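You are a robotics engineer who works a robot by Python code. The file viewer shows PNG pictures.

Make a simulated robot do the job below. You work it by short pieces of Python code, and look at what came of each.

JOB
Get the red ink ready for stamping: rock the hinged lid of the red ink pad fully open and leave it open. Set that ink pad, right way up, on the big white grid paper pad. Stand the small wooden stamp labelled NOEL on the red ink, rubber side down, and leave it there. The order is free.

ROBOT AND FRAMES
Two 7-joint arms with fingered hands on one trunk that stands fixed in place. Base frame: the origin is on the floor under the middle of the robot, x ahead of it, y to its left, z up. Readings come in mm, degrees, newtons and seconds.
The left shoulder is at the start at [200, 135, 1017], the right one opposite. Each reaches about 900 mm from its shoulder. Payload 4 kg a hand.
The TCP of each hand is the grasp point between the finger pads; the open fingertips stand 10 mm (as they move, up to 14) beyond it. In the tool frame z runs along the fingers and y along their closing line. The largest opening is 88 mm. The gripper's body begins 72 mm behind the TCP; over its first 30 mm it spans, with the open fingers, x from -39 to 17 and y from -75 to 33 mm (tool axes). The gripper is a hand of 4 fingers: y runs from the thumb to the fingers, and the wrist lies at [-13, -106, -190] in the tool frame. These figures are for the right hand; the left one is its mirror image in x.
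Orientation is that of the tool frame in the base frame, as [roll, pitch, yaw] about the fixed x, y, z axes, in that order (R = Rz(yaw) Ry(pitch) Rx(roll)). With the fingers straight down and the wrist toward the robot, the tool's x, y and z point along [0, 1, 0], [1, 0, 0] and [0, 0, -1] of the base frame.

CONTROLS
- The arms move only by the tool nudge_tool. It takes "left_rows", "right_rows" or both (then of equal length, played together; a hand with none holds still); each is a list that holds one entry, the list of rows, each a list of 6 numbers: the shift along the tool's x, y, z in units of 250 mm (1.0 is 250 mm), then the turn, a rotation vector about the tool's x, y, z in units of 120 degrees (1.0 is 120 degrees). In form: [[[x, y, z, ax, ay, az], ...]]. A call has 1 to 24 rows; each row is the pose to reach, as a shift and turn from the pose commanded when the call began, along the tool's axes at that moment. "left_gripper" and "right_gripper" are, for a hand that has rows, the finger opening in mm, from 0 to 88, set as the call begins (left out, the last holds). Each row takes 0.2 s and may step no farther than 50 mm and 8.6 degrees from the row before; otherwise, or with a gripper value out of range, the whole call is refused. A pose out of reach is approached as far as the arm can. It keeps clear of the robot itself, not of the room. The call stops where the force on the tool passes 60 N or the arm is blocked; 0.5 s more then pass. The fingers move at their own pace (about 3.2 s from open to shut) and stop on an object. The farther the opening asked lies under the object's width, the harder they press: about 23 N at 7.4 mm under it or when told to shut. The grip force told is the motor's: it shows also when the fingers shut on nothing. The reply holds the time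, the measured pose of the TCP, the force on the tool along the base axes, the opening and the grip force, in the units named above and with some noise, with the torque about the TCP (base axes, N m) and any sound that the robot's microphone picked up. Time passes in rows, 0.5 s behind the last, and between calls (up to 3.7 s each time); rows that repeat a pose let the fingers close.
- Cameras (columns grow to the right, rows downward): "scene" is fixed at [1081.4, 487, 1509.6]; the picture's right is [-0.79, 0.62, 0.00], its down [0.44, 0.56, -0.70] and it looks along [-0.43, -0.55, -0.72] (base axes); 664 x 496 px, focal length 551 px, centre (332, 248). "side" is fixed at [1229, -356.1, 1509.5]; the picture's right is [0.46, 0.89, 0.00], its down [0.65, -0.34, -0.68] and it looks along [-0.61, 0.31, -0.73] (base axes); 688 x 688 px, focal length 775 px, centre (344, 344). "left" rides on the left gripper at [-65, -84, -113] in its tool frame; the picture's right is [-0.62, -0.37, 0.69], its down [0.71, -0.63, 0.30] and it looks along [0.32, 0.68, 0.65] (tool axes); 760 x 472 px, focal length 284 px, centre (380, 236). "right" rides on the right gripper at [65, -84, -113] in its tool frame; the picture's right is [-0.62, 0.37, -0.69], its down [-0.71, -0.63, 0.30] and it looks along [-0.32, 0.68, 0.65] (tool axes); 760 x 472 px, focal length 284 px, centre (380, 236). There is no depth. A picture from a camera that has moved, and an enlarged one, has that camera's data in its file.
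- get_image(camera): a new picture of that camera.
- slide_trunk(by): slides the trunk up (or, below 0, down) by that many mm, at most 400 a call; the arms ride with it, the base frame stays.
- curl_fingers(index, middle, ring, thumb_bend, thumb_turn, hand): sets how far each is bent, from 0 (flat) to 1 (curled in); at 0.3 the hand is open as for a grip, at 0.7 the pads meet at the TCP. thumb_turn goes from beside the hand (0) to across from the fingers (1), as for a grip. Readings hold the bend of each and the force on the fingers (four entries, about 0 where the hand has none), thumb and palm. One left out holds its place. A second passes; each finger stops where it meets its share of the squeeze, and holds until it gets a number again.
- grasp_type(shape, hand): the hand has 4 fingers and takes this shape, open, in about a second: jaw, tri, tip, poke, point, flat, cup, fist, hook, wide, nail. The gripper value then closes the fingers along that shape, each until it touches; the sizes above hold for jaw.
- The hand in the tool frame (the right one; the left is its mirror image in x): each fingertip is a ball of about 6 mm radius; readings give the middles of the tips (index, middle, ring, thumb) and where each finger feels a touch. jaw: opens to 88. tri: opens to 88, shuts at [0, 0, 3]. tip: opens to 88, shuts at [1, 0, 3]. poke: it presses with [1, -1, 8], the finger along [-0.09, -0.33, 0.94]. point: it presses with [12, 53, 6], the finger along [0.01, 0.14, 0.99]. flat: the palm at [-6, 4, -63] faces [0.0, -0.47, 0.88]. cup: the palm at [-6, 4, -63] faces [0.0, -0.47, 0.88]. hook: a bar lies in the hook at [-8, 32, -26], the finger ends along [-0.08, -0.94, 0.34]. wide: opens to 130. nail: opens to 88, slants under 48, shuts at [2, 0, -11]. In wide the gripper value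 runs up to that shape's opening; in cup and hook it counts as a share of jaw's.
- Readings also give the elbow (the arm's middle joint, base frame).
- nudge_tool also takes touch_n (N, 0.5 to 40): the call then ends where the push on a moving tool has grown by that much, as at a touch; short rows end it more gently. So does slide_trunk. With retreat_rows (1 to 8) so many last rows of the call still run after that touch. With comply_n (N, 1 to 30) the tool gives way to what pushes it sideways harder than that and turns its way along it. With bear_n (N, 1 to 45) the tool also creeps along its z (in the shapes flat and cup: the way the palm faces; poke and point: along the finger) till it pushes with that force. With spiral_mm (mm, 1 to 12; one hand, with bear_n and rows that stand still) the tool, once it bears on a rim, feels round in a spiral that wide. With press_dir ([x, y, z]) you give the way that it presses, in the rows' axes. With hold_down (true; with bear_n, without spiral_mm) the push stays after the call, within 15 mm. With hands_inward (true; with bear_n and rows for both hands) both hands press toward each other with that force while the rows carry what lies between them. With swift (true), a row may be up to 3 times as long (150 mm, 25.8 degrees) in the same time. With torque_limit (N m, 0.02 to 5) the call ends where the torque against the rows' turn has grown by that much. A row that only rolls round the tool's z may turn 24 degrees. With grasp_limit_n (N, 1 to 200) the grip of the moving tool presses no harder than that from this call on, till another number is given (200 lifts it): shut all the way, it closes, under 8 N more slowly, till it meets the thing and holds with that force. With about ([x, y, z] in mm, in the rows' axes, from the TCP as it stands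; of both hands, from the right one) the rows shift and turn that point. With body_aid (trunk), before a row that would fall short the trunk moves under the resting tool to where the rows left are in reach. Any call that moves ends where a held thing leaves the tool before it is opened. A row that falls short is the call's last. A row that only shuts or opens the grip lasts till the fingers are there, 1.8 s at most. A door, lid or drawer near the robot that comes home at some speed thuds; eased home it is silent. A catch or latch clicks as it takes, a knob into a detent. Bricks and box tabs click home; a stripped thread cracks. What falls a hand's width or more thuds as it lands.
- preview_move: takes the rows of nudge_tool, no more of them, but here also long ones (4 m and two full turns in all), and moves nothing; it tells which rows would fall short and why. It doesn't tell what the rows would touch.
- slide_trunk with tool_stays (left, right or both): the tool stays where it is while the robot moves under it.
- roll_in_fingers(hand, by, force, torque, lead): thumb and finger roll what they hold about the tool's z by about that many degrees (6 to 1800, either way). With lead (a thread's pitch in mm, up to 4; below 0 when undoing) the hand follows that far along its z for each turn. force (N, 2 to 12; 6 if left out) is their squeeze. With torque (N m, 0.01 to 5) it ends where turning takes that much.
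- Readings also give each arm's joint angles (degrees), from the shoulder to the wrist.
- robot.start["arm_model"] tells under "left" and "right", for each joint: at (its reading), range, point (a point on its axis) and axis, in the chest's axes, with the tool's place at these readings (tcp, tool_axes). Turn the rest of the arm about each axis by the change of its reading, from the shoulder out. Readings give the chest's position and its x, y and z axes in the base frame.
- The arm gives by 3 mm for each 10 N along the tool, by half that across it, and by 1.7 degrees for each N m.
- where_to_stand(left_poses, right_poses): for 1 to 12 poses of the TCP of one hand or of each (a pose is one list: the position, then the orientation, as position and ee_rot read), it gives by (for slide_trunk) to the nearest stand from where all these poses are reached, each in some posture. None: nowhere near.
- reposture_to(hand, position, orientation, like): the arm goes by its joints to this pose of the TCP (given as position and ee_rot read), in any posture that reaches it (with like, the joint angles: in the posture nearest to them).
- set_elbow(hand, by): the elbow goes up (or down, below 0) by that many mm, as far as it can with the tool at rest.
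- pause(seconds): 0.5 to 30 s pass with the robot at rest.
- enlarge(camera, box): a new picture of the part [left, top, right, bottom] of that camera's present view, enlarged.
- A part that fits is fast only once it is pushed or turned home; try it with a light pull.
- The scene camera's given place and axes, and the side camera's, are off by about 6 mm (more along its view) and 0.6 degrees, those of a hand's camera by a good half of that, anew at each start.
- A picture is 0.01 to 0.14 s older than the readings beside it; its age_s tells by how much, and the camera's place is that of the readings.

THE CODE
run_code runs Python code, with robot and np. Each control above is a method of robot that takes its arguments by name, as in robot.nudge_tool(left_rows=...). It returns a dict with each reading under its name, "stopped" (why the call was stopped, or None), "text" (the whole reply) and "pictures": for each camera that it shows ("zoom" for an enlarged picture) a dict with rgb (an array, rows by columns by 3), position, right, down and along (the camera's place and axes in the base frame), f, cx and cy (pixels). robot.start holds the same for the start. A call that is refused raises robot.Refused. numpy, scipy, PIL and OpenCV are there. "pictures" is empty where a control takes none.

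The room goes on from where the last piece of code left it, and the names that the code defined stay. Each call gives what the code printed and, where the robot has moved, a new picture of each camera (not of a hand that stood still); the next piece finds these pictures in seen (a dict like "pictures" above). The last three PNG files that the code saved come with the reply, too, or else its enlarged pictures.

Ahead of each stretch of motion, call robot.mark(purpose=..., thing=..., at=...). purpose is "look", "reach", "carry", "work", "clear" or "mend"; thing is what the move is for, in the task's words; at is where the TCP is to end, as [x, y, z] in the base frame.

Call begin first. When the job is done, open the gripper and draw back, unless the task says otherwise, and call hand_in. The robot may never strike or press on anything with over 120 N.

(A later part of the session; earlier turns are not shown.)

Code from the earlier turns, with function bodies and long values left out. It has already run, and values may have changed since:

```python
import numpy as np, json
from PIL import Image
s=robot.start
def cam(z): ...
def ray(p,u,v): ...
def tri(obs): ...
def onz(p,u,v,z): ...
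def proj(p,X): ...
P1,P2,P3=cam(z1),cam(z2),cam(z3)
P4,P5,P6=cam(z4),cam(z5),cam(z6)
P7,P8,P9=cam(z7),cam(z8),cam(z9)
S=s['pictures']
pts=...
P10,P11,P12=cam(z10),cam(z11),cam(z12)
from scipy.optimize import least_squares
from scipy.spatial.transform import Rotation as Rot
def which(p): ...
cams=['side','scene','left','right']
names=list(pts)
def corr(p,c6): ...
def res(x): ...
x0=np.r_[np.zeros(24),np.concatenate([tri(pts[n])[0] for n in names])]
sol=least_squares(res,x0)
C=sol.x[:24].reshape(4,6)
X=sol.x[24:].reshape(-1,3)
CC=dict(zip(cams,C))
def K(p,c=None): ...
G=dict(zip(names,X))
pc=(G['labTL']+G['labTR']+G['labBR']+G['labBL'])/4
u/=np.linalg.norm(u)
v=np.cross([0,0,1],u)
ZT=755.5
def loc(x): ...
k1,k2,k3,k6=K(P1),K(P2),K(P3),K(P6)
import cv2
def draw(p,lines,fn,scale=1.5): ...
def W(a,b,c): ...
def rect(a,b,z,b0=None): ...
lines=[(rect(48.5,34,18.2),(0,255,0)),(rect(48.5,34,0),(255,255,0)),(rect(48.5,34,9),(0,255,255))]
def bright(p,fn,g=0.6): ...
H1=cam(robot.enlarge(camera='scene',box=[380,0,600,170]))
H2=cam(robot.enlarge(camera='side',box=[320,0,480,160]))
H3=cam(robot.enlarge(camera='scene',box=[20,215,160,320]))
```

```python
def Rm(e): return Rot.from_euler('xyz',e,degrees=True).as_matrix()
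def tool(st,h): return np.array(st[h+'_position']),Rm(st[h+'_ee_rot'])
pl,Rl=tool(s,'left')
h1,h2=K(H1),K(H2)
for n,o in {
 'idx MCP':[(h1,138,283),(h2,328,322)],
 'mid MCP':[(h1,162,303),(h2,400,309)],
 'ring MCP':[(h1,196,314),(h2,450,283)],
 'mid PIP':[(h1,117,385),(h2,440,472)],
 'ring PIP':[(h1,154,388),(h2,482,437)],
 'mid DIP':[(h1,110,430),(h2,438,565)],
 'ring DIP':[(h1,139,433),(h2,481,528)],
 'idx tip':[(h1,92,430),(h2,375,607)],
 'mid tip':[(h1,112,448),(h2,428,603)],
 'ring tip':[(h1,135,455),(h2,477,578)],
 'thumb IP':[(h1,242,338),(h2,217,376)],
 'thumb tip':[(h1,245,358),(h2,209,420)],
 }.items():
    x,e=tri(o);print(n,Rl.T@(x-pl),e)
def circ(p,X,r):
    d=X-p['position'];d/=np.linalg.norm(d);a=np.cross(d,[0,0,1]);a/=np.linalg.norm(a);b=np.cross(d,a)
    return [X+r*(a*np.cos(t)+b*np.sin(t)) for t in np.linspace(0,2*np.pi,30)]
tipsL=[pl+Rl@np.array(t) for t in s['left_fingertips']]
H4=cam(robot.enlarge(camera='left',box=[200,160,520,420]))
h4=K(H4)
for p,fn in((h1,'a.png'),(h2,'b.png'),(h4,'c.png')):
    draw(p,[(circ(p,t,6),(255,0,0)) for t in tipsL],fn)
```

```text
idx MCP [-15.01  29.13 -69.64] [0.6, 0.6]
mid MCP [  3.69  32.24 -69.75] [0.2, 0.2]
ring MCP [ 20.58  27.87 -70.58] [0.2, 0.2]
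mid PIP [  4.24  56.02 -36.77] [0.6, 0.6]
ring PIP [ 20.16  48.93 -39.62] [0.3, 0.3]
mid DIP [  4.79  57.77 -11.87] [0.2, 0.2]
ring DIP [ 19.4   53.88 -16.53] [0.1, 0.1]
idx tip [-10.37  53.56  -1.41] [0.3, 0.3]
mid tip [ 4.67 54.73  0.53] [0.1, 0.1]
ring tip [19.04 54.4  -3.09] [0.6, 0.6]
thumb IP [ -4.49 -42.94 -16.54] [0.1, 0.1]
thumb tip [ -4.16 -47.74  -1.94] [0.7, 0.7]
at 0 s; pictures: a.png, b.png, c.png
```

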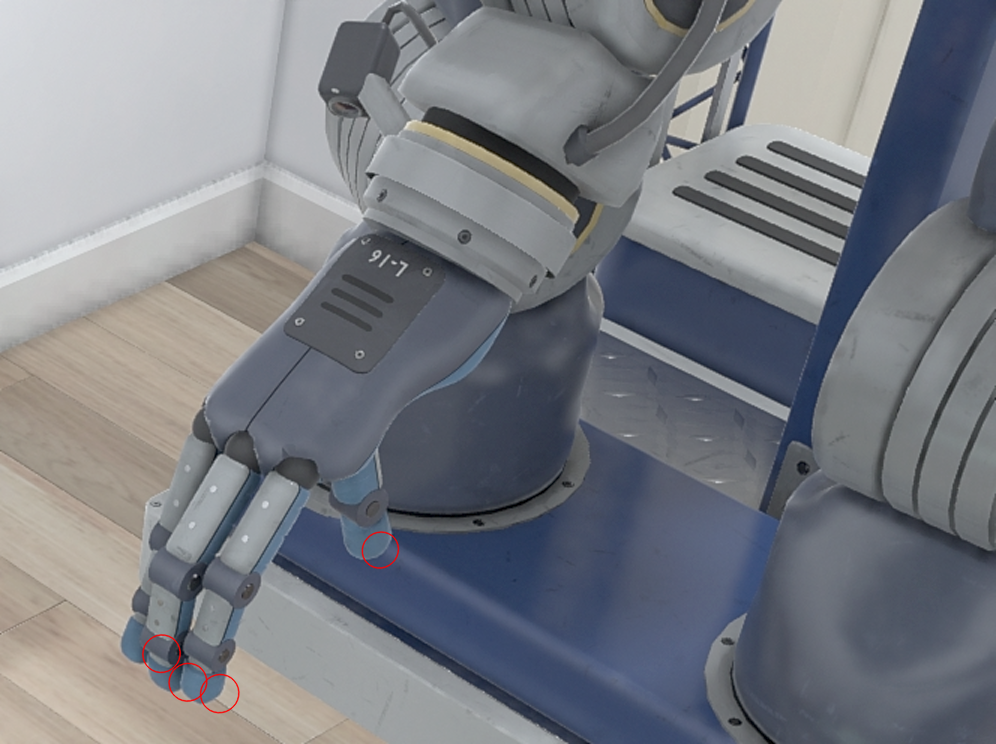

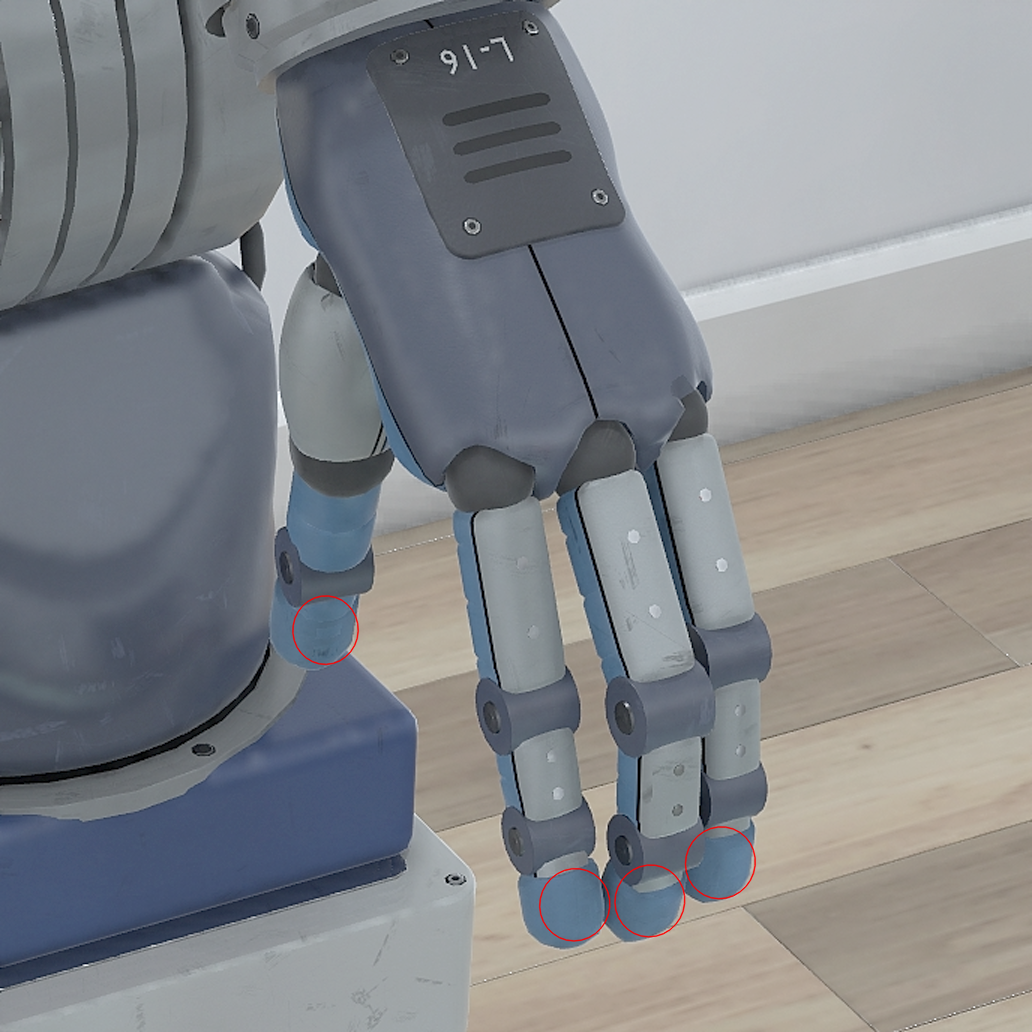

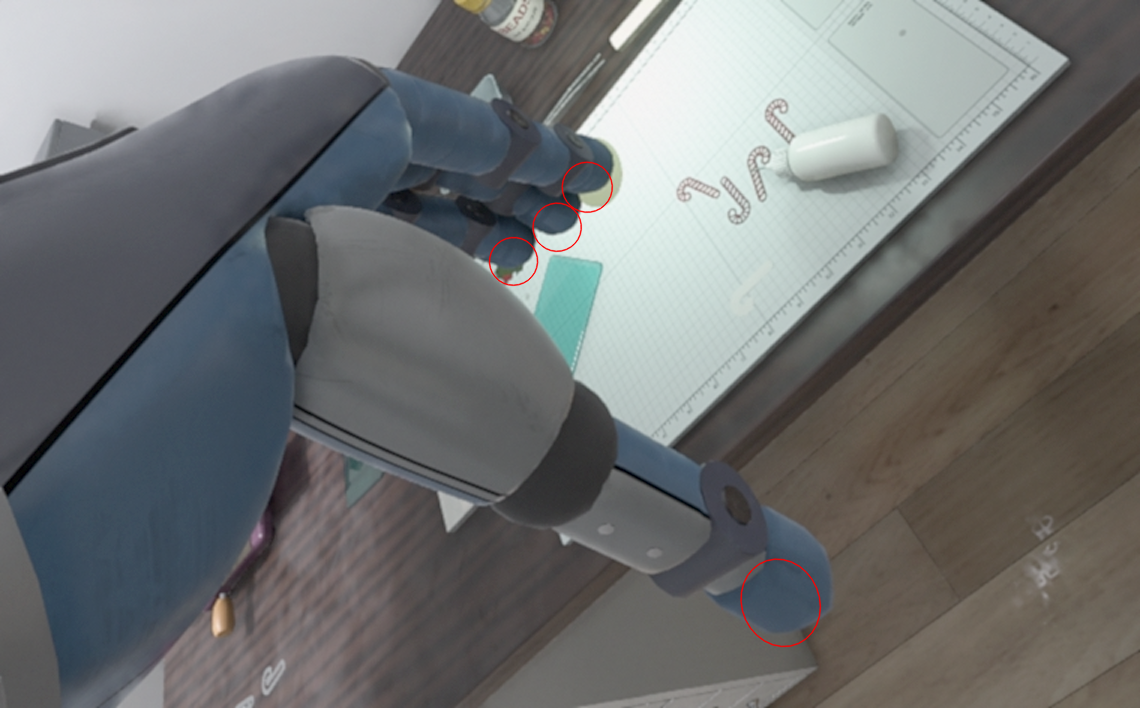

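```python
g=robot.get_image(camera='side');print(g.keys(), g['text'][:300])
H5=cam(robot.enlarge(camera='side',box=[0,170,110,280]))
H6=cam(robot.enlarge(camera='scene',box=[230,0,340,82]))
H7=cam(robot.enlarge(camera='right',box=[230,190,570,400]))
pr,Rr=tool(s,'right')
tipsR=[pr+Rr@np.array(t) for t in s['right_fingertips']]
for p,fn in((H5,'a.png'),(H6,'b.png'),(H7,'c.png')):
    draw(K(p),[(circ(K(p),t,6.5),(255,0,0)) for t in tipsR],fn)
    print([proj(K(p),t)*1.5 for t in tipsR])
print([proj(h4,t)*1.5 for t in tipsL])
print(H7['position'],P2['position'],S['right']['position'],pr+Rr@np.array([65,-84,-113]))
```

```text
dict_keys(['stopped', 'text', 'taken', 'pictures']) taken
[array([693.22, 711.58]), array([564.39, 759.63]), array([413.93, 784.5 ]), array([432.91, 213.09])]
[array([393.43, 541.94]), array([354.33, 521.45]), array([310.78, 482.36]), array([768.81, 384.23])]
[array([541.54, 114.67]), array([579.43, 165.25]), array([632.31, 211.75]), array([303.82, 609.5 ])]
[array([586.8 , 186.76]), array([556.72, 226.71]), array([513.15, 260.83]), array([779.79, 601.35])]
[ 447.4 -255.3 1130.7] [ 447.4 -255.3 1130.7] [ 447.4 -255.3 1130.7] [ 449.71 -255.85 1130.55]
at 0 s; pictures: a.png, b.png, c.png
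```

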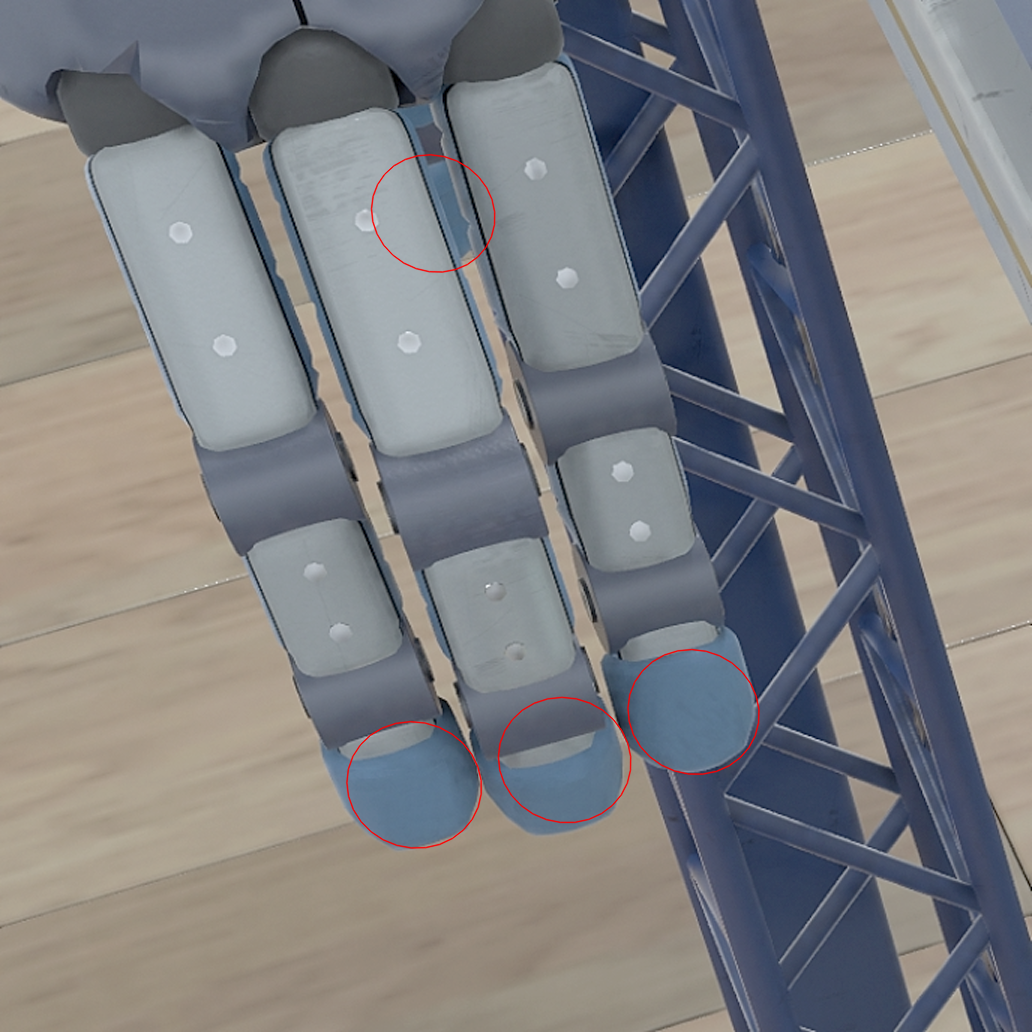

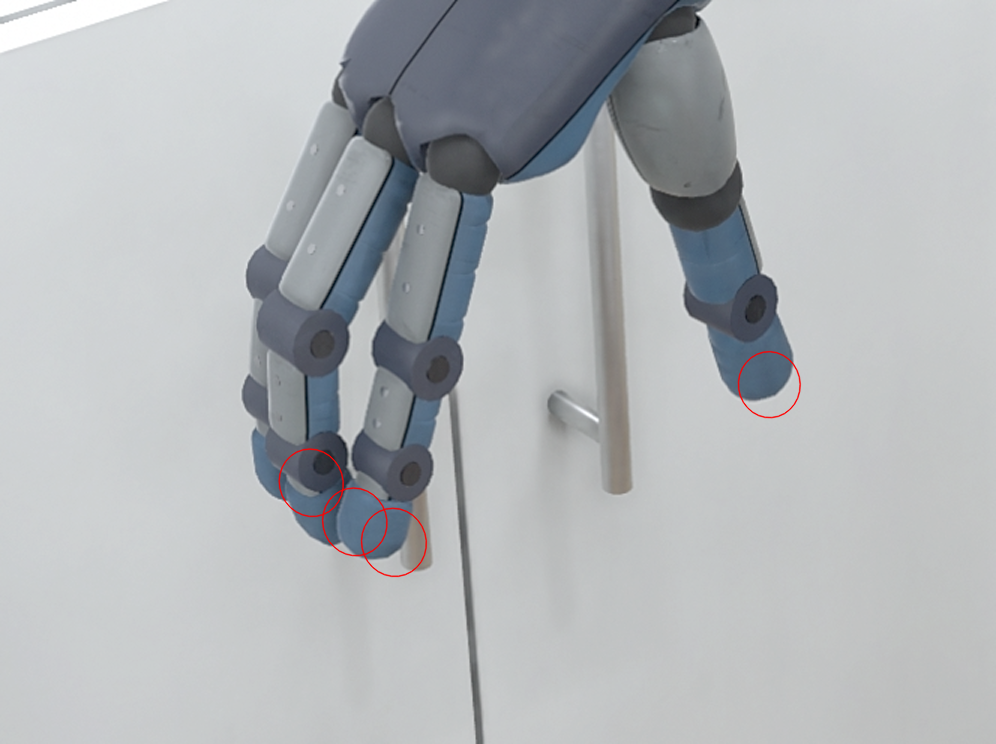

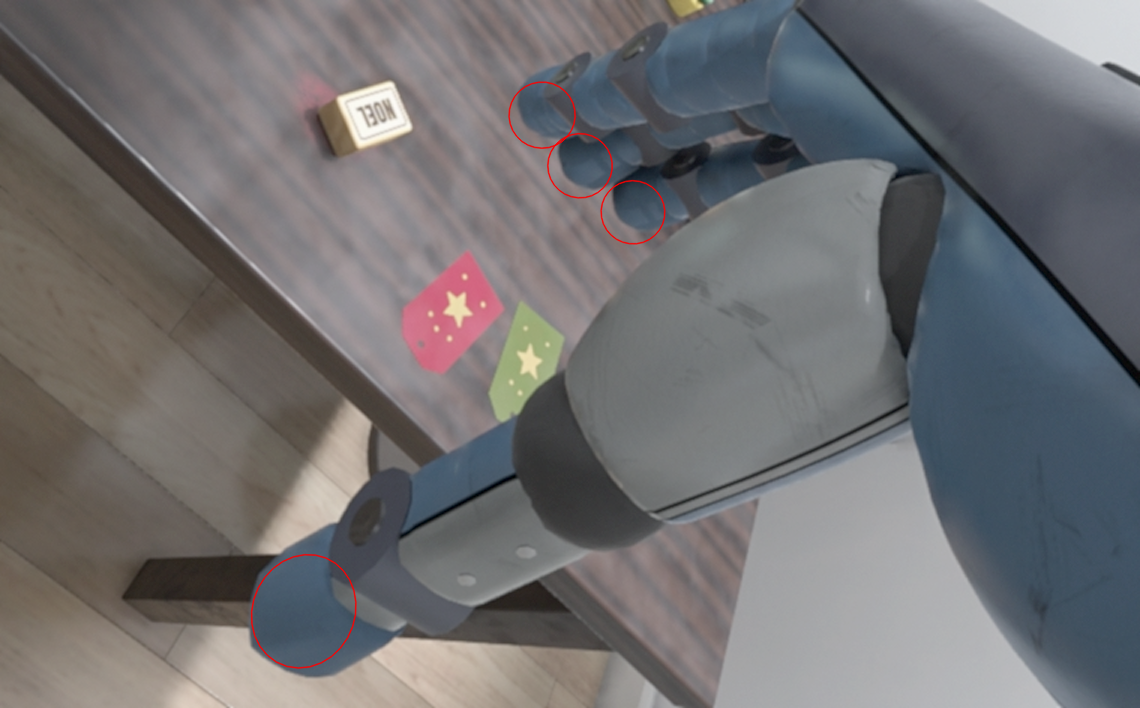

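```python
CAMT={'left':(np.array([-65,-84,-113.]),None),'right':(np.array([65,-84,-113.]),None)}
R0=np.array([[0,1,0],[1,0,0],[0,0,-1.]]).T
for h in CAMT:
    A=np.array([S[h][k] for k in('right','down','along')]).T
    print(h,np.round(R0.T@A,4).T.tolist())
jawR=np.array([[5,49,2],[-9,50,3],[-23,50,0],[0,-50,1.]]);jawL=jawR*[-1,1,1]
TCP0={h:np.array(S[h]['position'])-R0@CAMT[h][0] for h in CAMT};print(TCP0)
f=1/1.5
tipobs=[('right',0,H5,684*f,704*f),('right',1,H5,552*f,765*f),('right',2,H5,407*f,779*f),
('right',0,H6,373*f,524*f),('right',3,H6,757*f,366*f),
('right',0,H7,551*f,104*f),('right',1,H7,590*f,156*f),('right',2,H7,645*f,199*f),('right',3,H7,312*f,612*f),
('left',0,H2,562*f,908*f),('left',1,H2,641*f,902*f),('left',2,H2,716*f,865*f),('left',3,H2,314*f,629*f),
('left',2,H1,203*f,682*f),('left',3,H1,367*f,537*f),
('left',0,H4,588*f,167*f),('left',1,H4,554*f,209*f),('left',2,H4,508*f,244*f),('left',3,H4,783*f,585*f)]
def res2(x):
    r=list(res(x[:-6]));C=x[:24].reshape(4,6);d={'left':x[-6:-3],'right':x[-3:]}
    r+=list(x[-6:]/0.7)
    for h,i,p,uu,vv in tipobs:
        Xw=TCP0[h]+(d[h] if which(p) in('side','scene') else 0)+R0@(jawR if h=='right' else jawL)[i]
        q=corr(p,C[cams.index(which(p))]);dist=np.linalg.norm(Xw-q['position'])
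        r+=list((proj(q,Xw)-[uu,vv])*dist/p['f']/1.0)
    return np.array(r)
sol2=least_squares(res2,np.r_[sol.x,np.zeros(6)])
C=sol2.x[:24].reshape(4,6);X=sol2.x[24:-6].reshape(-1,3);CC=dict(zip(cams,C));G=dict(zip(names,X))
print(C,sol2.cost,sol2.x[-6:]);print(sol2.fun[-2*len(tipobs):].reshape(-1,2))
for n in names:print(n,G[n])
pc=(G['labTL']+G['labTR']+G['labBR']+G['labBL'])/4
u=(G['labTR']-G['labTL']+G['labBR']-G['labBL']);u[2]=0;u/=np.linalg.norm(u);v=np.cross([0,0,1],u)
ZT=G['hole1'][2]-0.3;ZG=G['dot'][2]
print(pc,ZT,ZG,np.degrees(np.arctan2(u[1],u[0])))
def ortho(p,z,xr=(620,1040),yr=(-420,260),sc=1.6):
    ys=np.arange(yr[1],yr[0],-1/sc);xs=np.arange(xr[1],xr[0],-1/sc)
    Y,Xx=np.meshgrid(ys,xs);D=np.stack([Xx,Y,np.full_like(Y,z)],-1)-p['position']
    w=D@p['along'];U=p['cx']+p['f']*(D@p['right'])/w;V=p['cy']+p['f']*(D@p['down'])/w
    im=cv2.remap(np.array(p['rgb']),(U-.5).astype('f4'),(V-.5).astype('f4'),cv2.INTER_CUBIC)
    return im,(lambda P:(int(round((yr[1]-P[1])*sc)),int(round((xr[1]-P[0])*sc))))
im,px=ortho(K(S['side']),ZG)
for x in range(650,1040,50):
    cv2.putText(im,str(x),px((x,258)),0,.4,(255,255,0))
for y in range(-400,260,50):
    cv2.putText(im,str(y),px((625,y)),0,.4,(255,255,0))
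c2=np.array([850,-2]);a=np.radians(25);v2=np.array([np.cos(a),np.sin(a)]);u2=np.array([v2[1],-v2[0]])
for b0,b1,w in((-32.5,32.5,47),(36.5,101.5,47),(-250,-38,25)):
    cv2.polylines(im,[np.array([px(c2+aa*u2+bb*v2) for aa,bb in((-w,b0),(w,b0),(w,b1),(-w,b1))])],True,(255,0,0))
Image.fromarray(im).save('a.png')
print('bottle',tri([(K(P7),368,76),(K(P9),334,387),(K(P10),595,262)]))
```

```text
left [[-0.6198, -0.3695, 0.6923], [0.715, -0.6295, 0.3042], [0.3234, 0.6836, 0.6544]]
right [[-0.6205, 0.369, -0.692], [-0.7137, -0.6314, 0.3032], [-0.325, 0.6821, 0.6551]]
{'left': array([ 547.5,   61.7, 1037. ]), 'right': array([ 531.4, -320.3, 1017.7])}
[[-2.14  5.14 -0.58  0.26 -0.12 -0.04]
 [ 0.06  4.06 -3.36  0.25 -0.72 -0.49]
 [-2.2   0.99 -1.98 -0.14  0.23 -0.05]
 [-2.09 -0.29 -1.87  0.02  0.36 -0.13]] 22.889199430450915 [ 0.12 -0.32  0.16  0.46 -0.12 -0.26]
[[-0.36  0.22]
 [-0.05 -0.76]
 [ 0.09 -0.36]
 [ 1.1   0.31]
 [-0.71 -0.09]
 [-0.01  0.8 ]
 [ 0.22  0.28]
 [-0.47  0.58]
 [ 0.39 -0.62]
 [ 0.86  0.41]
 [-0.26 -0.74]
 [-1.   -0.46]
 [ 0.44  0.56]
 [ 0.9  -0.09]
 [-0.49  0.63]
 [-0.4   0.88]
 [-0.09  0.47]
 [ 0.93  0.78]
 [-0.51 -1.43]]
gridNR [691.81 -70.02 757.41]
gridFR [972.22 -69.94 757.47]
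dot [783.02 -31.89 757.44]
hole1 [ 892.51 -118.12  751.68]
hole2 [ 897.16 -217.87  751.65]
tagc1 [ 874.63 -191.85  751.66]
tagc2 [ 920.07 -188.53  751.67]
pin [ 824.63 -112.16  766.88]
stampTL [ 771.15 -373.84  774.76]
stampTR [ 741.01 -359.6   774.78]
stampBR [ 750.01 -340.78  774.79]
stampBL [ 780.18 -355.17  774.74]
labTL [ 742.47 -176.42  769.97]
labTR [ 801.52 -214.5   770.02]
labBR [ 777.44 -251.43  770.  ]
labBL [ 718.61 -213.41  769.89]
gridNL [692.28 362.81 757.46]
[ 760.01 -213.94  769.97] 751.377039116643 757.4421058467603 -32.8452513925221
bottle (array([743.6 ,  38.57, 774.67]), [2.9, 1.3, 2.2])
at 0 s; pictures: a.png
```

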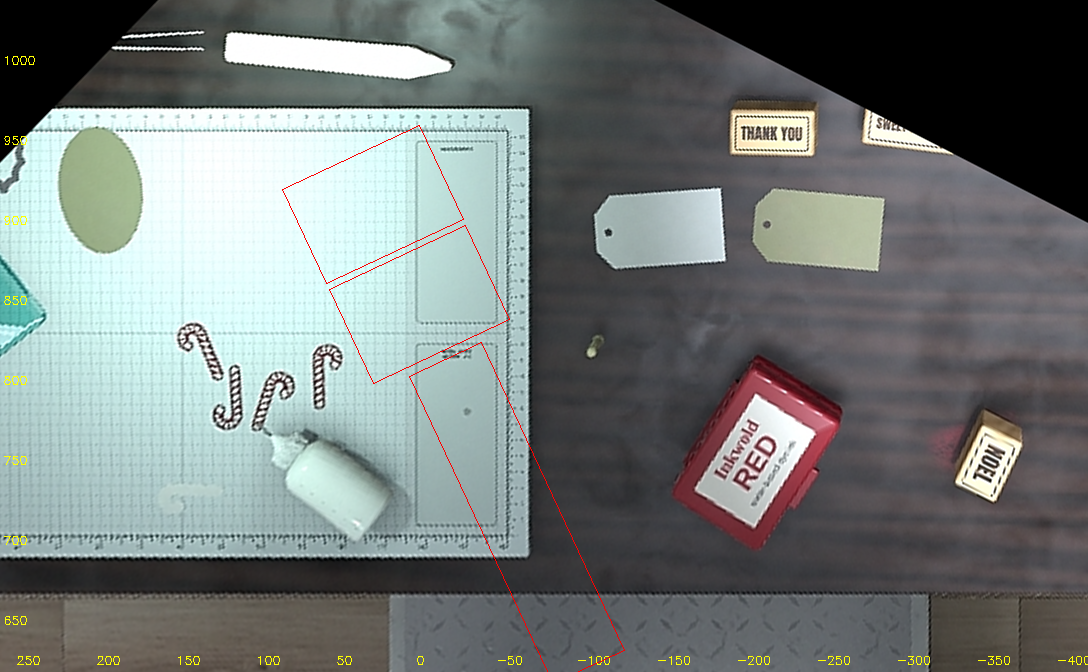

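```python
from scipy.interpolate import CubicSpline, PchipInterpolator
from scipy.spatial.transform import Slerp
def Rz(a): return Rot.from_euler('z',a,degrees=True).as_matrix()
def ori(yaw,tilt=0):
    # tilt>0: tool z swings toward tool y (wrist lower)
    return Rz(yaw)@R0@Rot.from_euler('x',-tilt,degrees=True).as_matrix()
def eul(R): return Rot.from_matrix(R).as_euler('xyz',degrees=True)
cmd={h:(TCP0[h].copy(),R0.copy()) for h in TCP0}
def torows(h,poses):
    p0,Rr0=cmd[h]
    return [[[float(x) for x in np.r_[Rr0.T@(p-p0)/250,Rot.from_matrix(Rr0.T@R).as_rotvec(degrees=True)/120]] for p,R in poses]]
def bez(P,t):
    P=[np.array(p,float) for p in P]
    while len(P)>1:P=[a*(1-t)+b*t for a,b in zip(P[:-1],P[1:])]
    return P[0]
def path(h,ctrl,R1,n,rot=(0,.9),start=None):
    p0,Ra=start or cmd[h];P=[p0]+list(ctrl)
    ts=np.linspace(0,1,400);Q=np.array([bez(P,t) for t in ts]);L=np.r_[0,np.cumsum(np.linalg.norm(np.diff(Q,axis=0),axis=1))]
    sl=Slerp([0,1],Rot.from_matrix([Ra,R1]));out=[]
    for i in range(1,n+1):
        e=.5-.5*np.cos(np.pi*i/n);e=.85*e+.15*i/n
        t=np.interp(e*L[-1],L,ts)
        out.append((bez(P,t),sl(np.clip((e-rot[0])/(rot[1]-rot[0]),0,1)).as_matrix()))
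    return out
def show(r,hs):
    print('stopped',r['stopped'],'clock',r.get('clock'))
    for k,x in r.items():
        if any(k.startswith(h) for h in hs) or not(k.startswith('left') or k.startswith('right') or k in('text','pictures','stopped','clock','chest axes')):print(' ',k,x)
def go(left=None,right=None,quiet=False,**kw):
    a={}
    if left:a['left_rows']=torows('left',left)
    if right:a['right_rows']=torows('right',right)
    r=robot.nudge_tool(**a,**kw)
    if left:cmd['left']=left[-1]
    if right:cmd['right']=right[-1]
    if not quiet or r['stopped']:show(r,[h for h,x in(('left',left),('right',right)) if x])
    return r
CA={h:R0.T@np.array([S[h][k] for k in('right','down','along')]).T for h in TCP0}
m=(CA['right']+CA['left']*np.array([[1,-1,-1],[-1,1,1],[-1,1,1]]))/2
U_,_,V_=np.linalg.svd(m);CA['right']=U_@V_;CA['left']=CA['right']*np.array([[1,-1,-1],[-1,1,1],[-1,1,1]])
def posefromcam(p,h):
    R=np.array([p[k] for k in('right','down','along')]).T@CA[h].T
    U_,_,V_=np.linalg.svd(R);R=U_@V_
    return np.array(p['position'])-R@CAMT[h][0],R
def K(p,c=None):
    c=c or which(p)
    if c in('side','scene'):return corr(p,CC[c])
    R=posefromcam(p,c)[1]@R0.T
    return corr(p,np.r_[R@CC[c][:3],R@CC[c][3:]])
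yaw0=np.degrees(np.arctan2(u[1],u[0]))
gp=np.r_[(pc-3*v)[:2],ZT+5]
dest=np.array([858,0,ZG]);A2=35
v2=Rz(A2)@[1,0,0];u2=Rz(A2-90)@[1,0,0]
tipF=np.array([-9,89,-17.])
RP=[]
for th,tl in((0,13),(90,0),(180,-15)):
    t=dest+v2*(34.5-73*np.cos(np.radians(th)))+[0,0,9+73*np.sin(np.radians(th))];R=ori(A2,tl);RP.append(list(np.r_[t-R@tipF,eul(R)]))
RP.append(list(np.r_[761,-357,765,eul(ori(65))]));RP.append(list(np.r_[858,0,780,eul(ori(35))]))
LP=[list(np.r_[gp,eul(ori(yaw0))]),list(np.r_[dest+[0,0,5],eul(ori(A2-90))])]
print(robot.where_to_stand(left_poses=[[float(x) for x in p] for p in LP],right_poses=[[float(x) for x in p] for p in RP])['text'])
pa=path('left',[gp+[-40,50,200],gp+[0,0,30]],ori(yaw0),16)
print(robot.preview_move(left_rows=torows('left',pa+[(gp,ori(yaw0)),(gp+[0,0,50],ori(yaw0)),(dest+[0,0,50],ori(A2-90)),(dest+[0,0,5],ori(A2-90))]))['text'])
print(robot.preview_move(right_rows=torows('right',[(np.array(p[:3]),Rm(p[3:])) for p in RP]))['text'])
```

```text
by: -100.0
every row is in reach
left fingertips at the last pose, as now bent (base frame): [[880.0, -43.0, 761.0], [892.0, -36.0, 760.0], [904.0, -28.0, 763.0], [828.0, 41.0, 762.0]]
every row is in reach
right fingertips at the last pose, as now bent (base frame): [[895.0, 32.0, 779.0], [904.0, 21.0, 778.0], [912.0, 9.0, 781.0], [817.0, -29.0, 780.0]]
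at 0 s; pictures: scene, side
```

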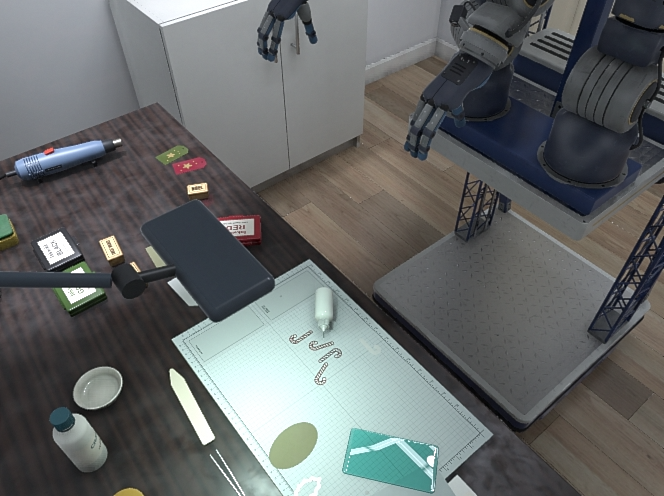

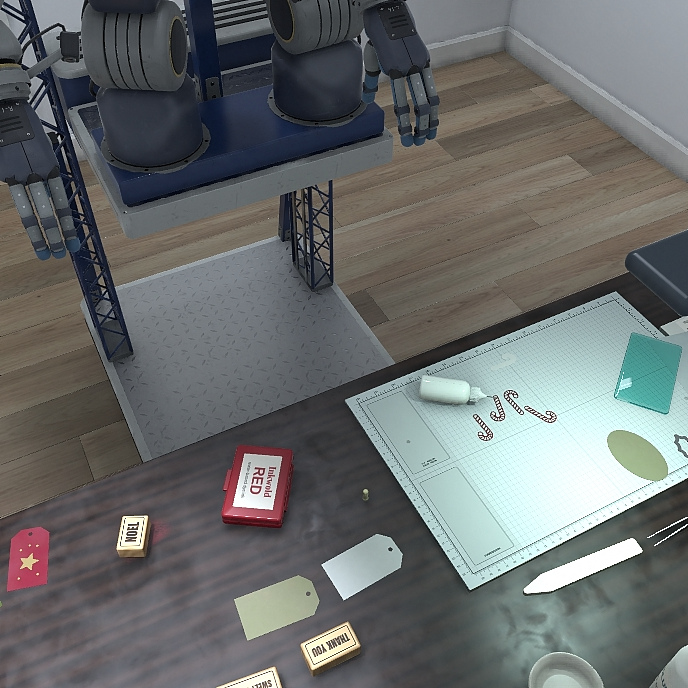

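```python
L=lambda x:[float(round(a,1)) for a in x]
robot.mark(purpose='reach',thing='red ink pad',at=L(gp))
r=robot.grasp_type(shape='wide',hand='left');show(r,['left'])
pa=path('left',[gp+[-30,40,200],gp+[0,0,32]],ori(yaw0),16)
r=go(left=pa,left_gripper=110)
print(r['text'])
```

```text
stopped None clock 0.9
  left_position [547.1, 62.6, 1038.4]
  left_ee_rot [-179.8, 0.0, 90.0]
  left_ft_force [0.3, -0.1, 0.3]
  left_ft_torque [-0.03, 0.0, -0.02]
  left_gripper_width 127.5
  left_gripper_force 0.1
  left_shape wide
  left_bend [0.14, 0.17, 0.14, 0.0, 1.0]
  left_finger forces [0.0, 0.0, 0.1, 0.1, 0.0, 0.0]
  left_fingertips [[-5.0, 70.3, -10.6], [9.4, 67.9, -8.7], [23.2, 68.4, -12.8], [0.4, -70.1, -12.1]]
  left_joint angles [3.9, -12.3, 15.6, 136.0, -12.0, 20.1, 22.3]
  left_elbow [155.7, 123.5, 1378.1]
  trunk travel left (down, up) [-472.0, 298.0]
  chest position [200.0, -1.3, 1015.3]
stopped None clock 5.2
  left_position [756.9, -216.6, 790.5]
  left_ee_rot [180.0, -0.2, 57.1]
  left_ft_force [0.5, -0.3, 0.0]
  left_ft_torque [0.01, 0.02, 0.0]
  left_gripper_width 110.7
  left_gripper_force 0.1
  left_shape wide
  left_bend [0.23, 0.23, 0.21, 0.0, 1.0]
  left_finger forces [0.1, 0.0, 0.0, 0.0, 0.0, 0.0]
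  left_fingertips [[-5.1, 59.7, -5.0], [9.4, 60.4, -2.7], [23.6, 61.5, -6.0], [-0.6, -61.1, -5.1]]
  left_joint angles [-20.3, 55.5, 16.7, 84.7, -70.2, 9.8, 59.2]
  left_elbow [492.5, 14.6, 1189.5]
  left joints allow a turn about the tool's z of [90.0, -100.0]
  trunk travel left (down, up) [-472.0, 298.0]
  chest position [200.4, -1.5, 1015.0]
clock: 5.2
left_position: [756.9, -216.6, 790.5]
left_ee_rot: [180.0, -0.2, 57.1]
left_ft_force: [0.5, -0.3, 0.0]
left_ft_torque: [0.01, 0.02, 0.0]
left_gripper_width: 110.7
left_gripper_force: 0.1
left_shape: wide
left_bend: [0.23, 0.23, 0.21, 0.0, 1.0]
left_finger forces: [0.1, 0.0, 0.0, 0.0, 0.0, 0.0]
left_fingertips: [[-5.1, 59.7, -5.0], [9.4, 60.4, -2.7], [23.6, 61.5, -6.0], [-0.6, -61.1, -5.1]]
left_joint angles: [-20.3, 55.5, 16.7, 84.7, -70.2, 9.8, 59.2]
left_elbow: [492.5, 14.6, 1189.5]
right_position: [533.4, -321.1, 1017.6]
right_ee_rot: [-179.8, 0.0, 89.9]
right_ft_force: [0.7, -0.2, -0.7]
right_ft_torque: [-0.03, -0.04, -0.03]
right_gripper_width: 87.7
right_gripper_force: 0.1
right_shape: jaw
right_bend: [0.3, 0.3, 0.3, 0.3, 0.97]
right_finger forces: [0.1, 0.1, 0.1, 0.0, 0.0, 0.1]
right_fingertips: [[5.4, 49.0, 1.6], [-8.4, 49.3, 2.7], [-23.3, 49.7, 0.1], [0.4, -49.8, 0.7]]
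right_joint angles: [33.0, -1.9, -8.1, 130.0, 48.2, 31.6, -78.5]
right_elbow: [221.8, -153.6, 1382.3]
left joints allow a turn about the tool's z of: [90.0, -100.0]
trunk travel left (down, up): [-472.0, 298.0]
chest position: [200.4, -1.5, 1015.0]
chest axes: [[1.0, 0.0, -0.0014], [0.0, 1.0, 0.0004], [0.0014, -0.0004, 1.0]]
at 5 s; pictures: scene, left, side
```

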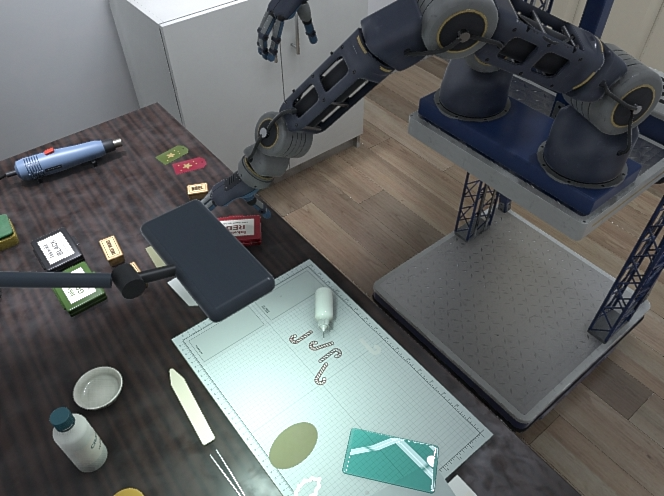

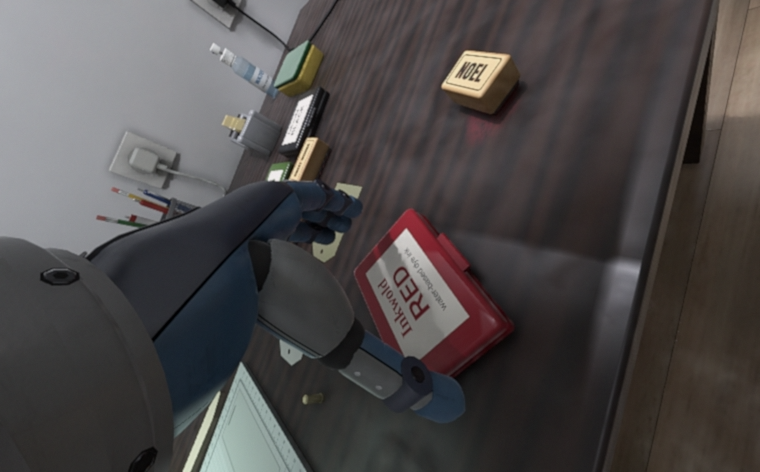

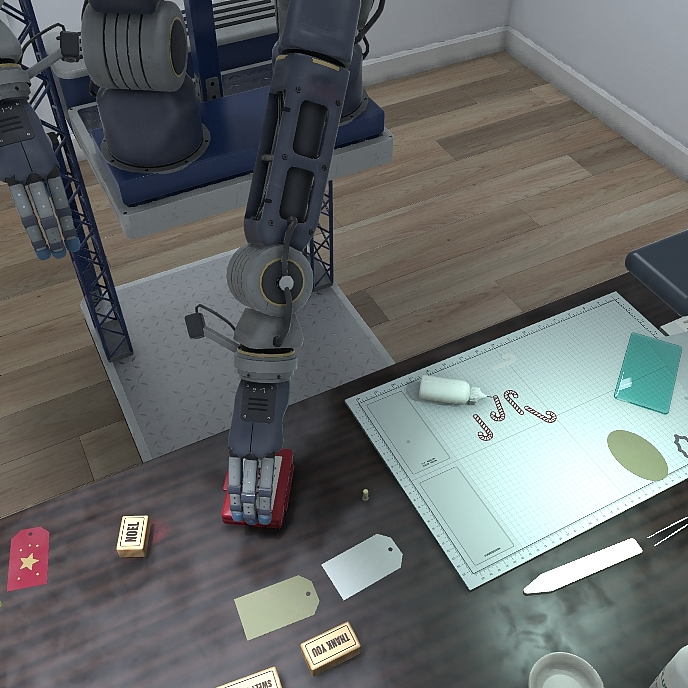

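```python
Q1=cam(robot.enlarge(camera='left',box=[270,170,600,440]))
Q2=cam(robot.enlarge(camera='left',box=[420,40,540,125]))
print(posefromcam(Q1,'left')[0],eul(posefromcam(Q1,'left')[1]),cmd['left'][0])
def padlines(c,a,th=0):
    vv=Rz(a)@[1,0,0];uu=Rz(a-90)@[1,0,0]
    def w(p,q,z,lid=False):
        if lid:
            t=np.radians(th);dq,dz=q-34.5,z-9.3
            q,z=34.5+dq*np.cos(t)+dz*np.sin(t),9.3-dq*np.sin(t)+dz*np.cos(t)
        return np.array(c)+p*uu+q*vv+[0,0,z]
    rc=lambda A,b0,b1,z,l:[w(-A,b0,z,l),w(A,b0,z,l),w(A,b1,z,l),w(-A,b1,z,l),w(-A,b0,z,l)]
    return [(rc(35.1,-22,22,18.5,True),(0,255,0)),(rc(47,-32.5,32.5,0,False),(255,255,0)),(rc(14,-38,-32.5,15.6,True),(0,255,255))]
q1=K(Q1,'left');q2=K(Q2,'left')
draw(q1,padlines(np.r_[pc[:2],ZT],yaw0+90),'a.png',2)
draw(q2,[([G[n] for n in('stampTL','stampTR','stampBR','stampBL','stampTL')],(0,255,0))],'b.png',1.5)
```

```text
[ 757.99 -216.85  791.75] [179.95  -0.06  57.07] [ 758.38 -216.46  788.38]
at 5 s; pictures: a.png, b.png
```

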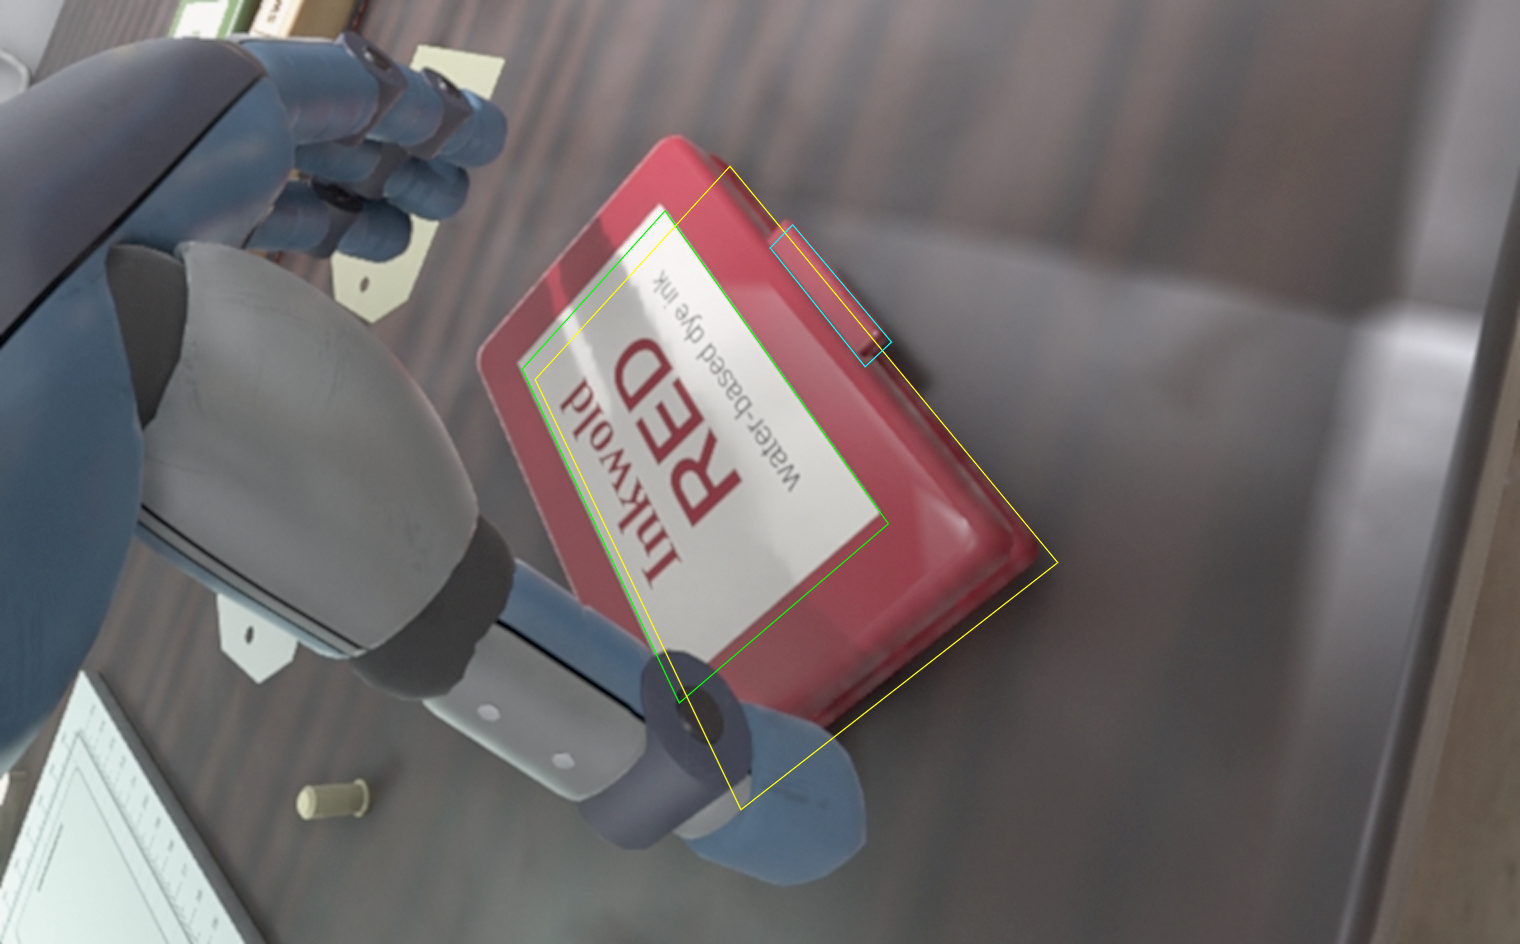

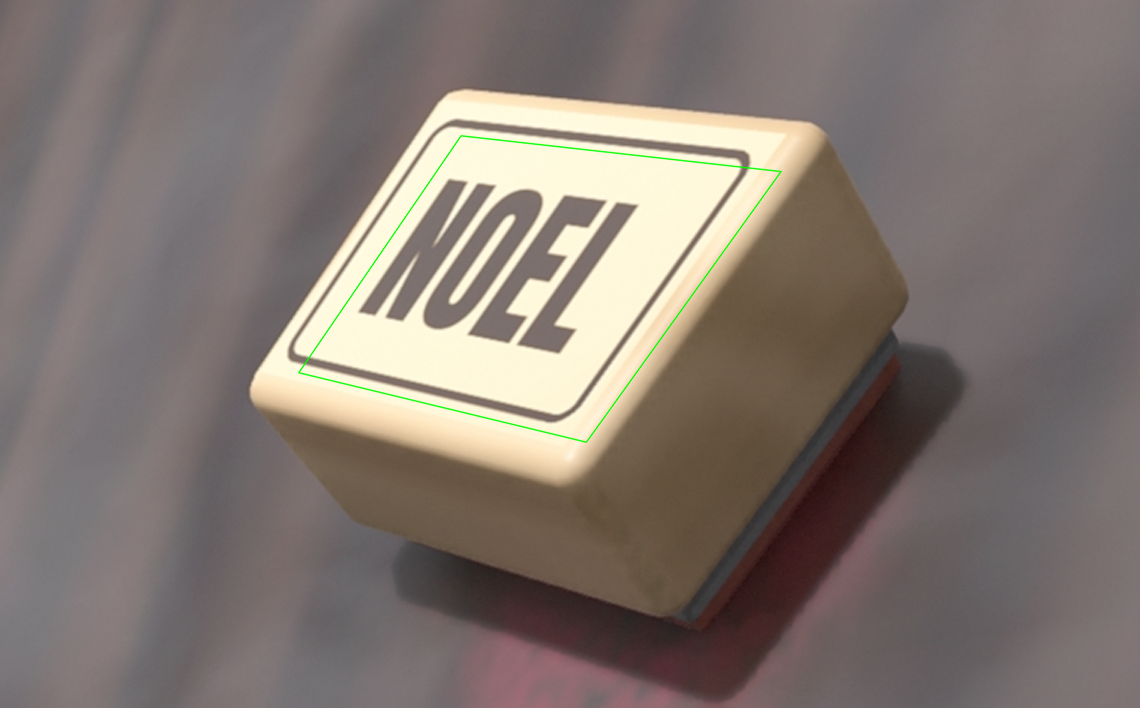

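```python
for n in pts:
    for o in pts[n]: o[0]['cam']=which(o[0])
for o in tipobs:o[2]['cam']=which(o[2])
Q1['cam']=Q2['cam']='left'
bright(Q1,'a.png',.7)
pts['labBR'].append((Q1,330.2,102.3));pts['labBL'].append((Q1,439.8,257));pts['labTR'].append((Q1,258.3,181.3))
pts['hole2'].append((Q1,182,142.3));pts['hole1'].append((Q1,124.6,317.5))
pts['stampTL'].append((Q2,445*f,121*f));pts['stampTR'].append((Q2,752*f,154*f));pts['stampBR'].append((Q2,567*f,421*f));pts['stampBL'].append((Q2,285*f,356*f))
def Kc(p,c6):
    c=p['cam']
    if c in('side','scene'):return corr(p,c6)
    if 'Rrel' not in p:p['Rrel']=posefromcam(p,c)[1]@R0.T
    R=p['Rrel'];return corr(p,np.r_[R@c6[:3],R@c6[3:]])
def res3(x):
    C=x[:24].reshape(4,6);X=x[24:].reshape(-1,3);r=[]
    for i,c in enumerate(cams):
        sc=1 if i<2 else .55
        r+=list(C[i,:3]/(4*sc));r+=list(C[i,3:]/(.4*sc))
    cache={}
    def kk(p):
        if id(p) not in cache:cache[id(p)]=Kc(p,C[cams.index(p['cam'])])
        return cache[id(p)]
    for j,n in enumerate(names):
        for p,uu,vv in pts[n]:
            q=kk(p);dist=np.linalg.norm(X[j]-q['position'])
            sg=np.hypot(1.0,.3*p['f']/dist)
            r+=list((proj(q,X[j])-[uu,vv])/sg)
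    g=lambda n:X[names.index(n)]
    for grp in (['gridNR','gridFR','dot','gridNL'],['hole1','hole2','tagc1','tagc2'],['labTL','labTR','labBR','labBL'],['stampTL','stampTR','stampBR','stampBL']):
        zs=np.array([g(n)[2] for n in grp]);r+=list((zs-zs.mean())/.2)
    for h,i,p,uu,vv in tipobs:
        Xw=TCP0[h]+R0@(jawR if h=='right' else jawL)[i]
        q=kk(p);dist=np.linalg.norm(Xw-q['position'])
        r+=list((proj(q,Xw)-[uu,vv])*dist/p['f']/1.2)
    return np.array(r)
sol3=least_squares(res3,sol2.x[:-6])
C=sol3.x[:24].reshape(4,6);X=sol3.x[24:].reshape(-1,3);CC=dict(zip(cams,C));G=dict(zip(names,X))
print(C,sol3.cost,np.abs(sol3.fun).max());print(sol3.fun[-2*len(tipobs):].reshape(-1,2).T)
for n in names:print(n,G[n])
pc=(G['labTL']+G['labTR']+G['labBR']+G['labBL'])/4
ZT=G['hole1'][2]-0.3;ZG=G['dot'][2];print(pc,ZT,ZG)
```

```text
[[-1.81  5.19  0.    0.16 -0.1  -0.1 ]
 [ 0.09  4.84 -3.34  0.15 -0.79 -0.54]
 [-3.53  0.67 -2.42 -0.15  0.04 -0.08]
 [-2.55  0.76 -1.11 -0.24  0.31 -0.17]] 32.049406879493326 1.9731525418961686
[[-0.07  0.2   0.34  1.19 -0.42 -0.38 -0.27 -0.95  0.26  0.75 -0.2  -0.83
   0.35  0.96 -0.27 -0.8  -0.51  0.37 -1.26]
 [ 0.17 -0.63 -0.27  0.62  0.19  1.07  0.59  0.82 -0.63  0.21 -0.77 -0.55
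   0.42  0.03  0.57  0.54  0.17  0.4  -1.81]]
gridNR [691.93 -70.7  757.47]
gridFR [972.56 -70.87 757.63]
dot [783.25 -32.65 757.53]
hole1 [ 892.68 -119.07  752.16]
hole2 [ 897.49 -218.81  752.21]
tagc1 [ 874.85 -192.71  752.2 ]
tagc2 [ 920.36 -189.48  752.23]
pin [ 824.83 -112.93  767.2 ]
stampTL [ 771.31 -374.64  775.94]
stampTR [ 741.49 -360.31  776.05]
stampBR [ 750.15 -341.62  776.06]
stampBL [ 780.28 -356.01  775.89]
labTL [ 742.6  -177.08  770.38]
labTR [ 801.7  -215.31  770.47]
labBR [ 777.6  -252.2   770.46]
labBL [ 718.72 -214.09  770.31]
gridNL [693.27 361.78 757.55]
[ 760.15 -214.67  770.41] 751.8618433256802 757.5284968437114
at 5 s; pictures: a.png
```

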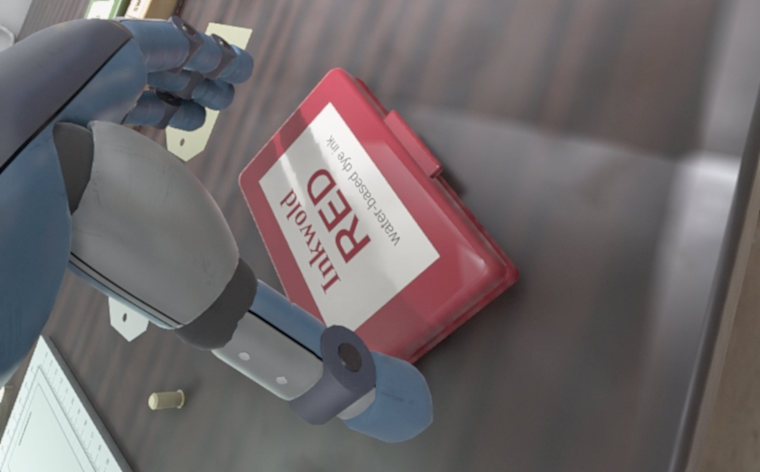

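```python
def sync(h):
    p=cam(robot.get_image(camera=h));P,R=posefromcam(p,h)
    print('sync',h,P,eul(R),'delta',P-cmd[h][0]);cmd[h]=(P,R)
def now(h):
    return posefromcam(cam(robot.get_image(camera=h)),h)
sync('left')
LEAN=Rot.from_euler('y',6,degrees=True).as_matrix()
gp=np.r_[(pc-4*v)[:2],ZT+8.2]
robot.mark(purpose='reach',thing='red ink pad',at=L(gp))
r=go(left=path('left',[gp],ori(yaw0)@LEAN,5),quiet=True);print(r['left_ft_force'],r['left_position'])
r=go(left=[cmd['left']]*3,left_gripper=80,grasp_limit_n=8)
print(now('left')[0])
Q1=cam(robot.enlarge(camera='left',box=[270,150,600,440]));Q2=cam(robot.enlarge(camera='side',box=[200,440,320,560]))
bright(Q1,'a.png',.7);bright(Q2,'b.png',.7)
```

```text
sync left [ 757.99 -216.85  791.75] [179.95  -0.06  57.07] delta [-0.39 -0.39  3.37]
[0.9, -0.2, 0.1] [757.6, -218.0, 758.1]
stopped None clock 8.2
  left_position [757.1, -217.5, 760.8]
  left_ee_rot [-179.8, -6.0, 57.2]
  left_ft_force [-0.2, 0.2, 3.7]
  left_mean force [-0.46, 0.21, 2.58]
  left_ft_torque [-0.02, 0.02, -0.01]
  left_gripper_width 91.8
  left_gripper_force 7.6
  left_shape wide
  left_bend [0.28, 0.29, 0.29, 0.17, 0.97]
  left_finger forces [6.4, 2.5, 1.5, 0.0, 11.4, 0.0]
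  left_fingertips [[-4.5, 53.3, -0.9], [8.8, 52.3, 1.3], [23.1, 52.1, 0.2], [0.2, -54.3, 0.1]]
  left_touch [[-5.7, 47.9, -10.1], [8.8, 46.8, 2.3], [23.3, 46.3, -2.4], [-1.4, -47.2, -9.2]]
  left_joint angles [-32.3, 57.7, 1.2, 83.6, -74.7, 5.9, 70.5]
  left_elbow [475.4, -38.3, 1179.5]
  left joints allow a turn about the tool's z of [10.0, -100.0]
  trunk travel left (down, up) [-472.0, 298.0]
  chest position [200.2, -1.5, 1015.0]
[ 756.44 -218.51  761.13]
at 8 s; pictures: scene, left, side, a.png, b.png
```

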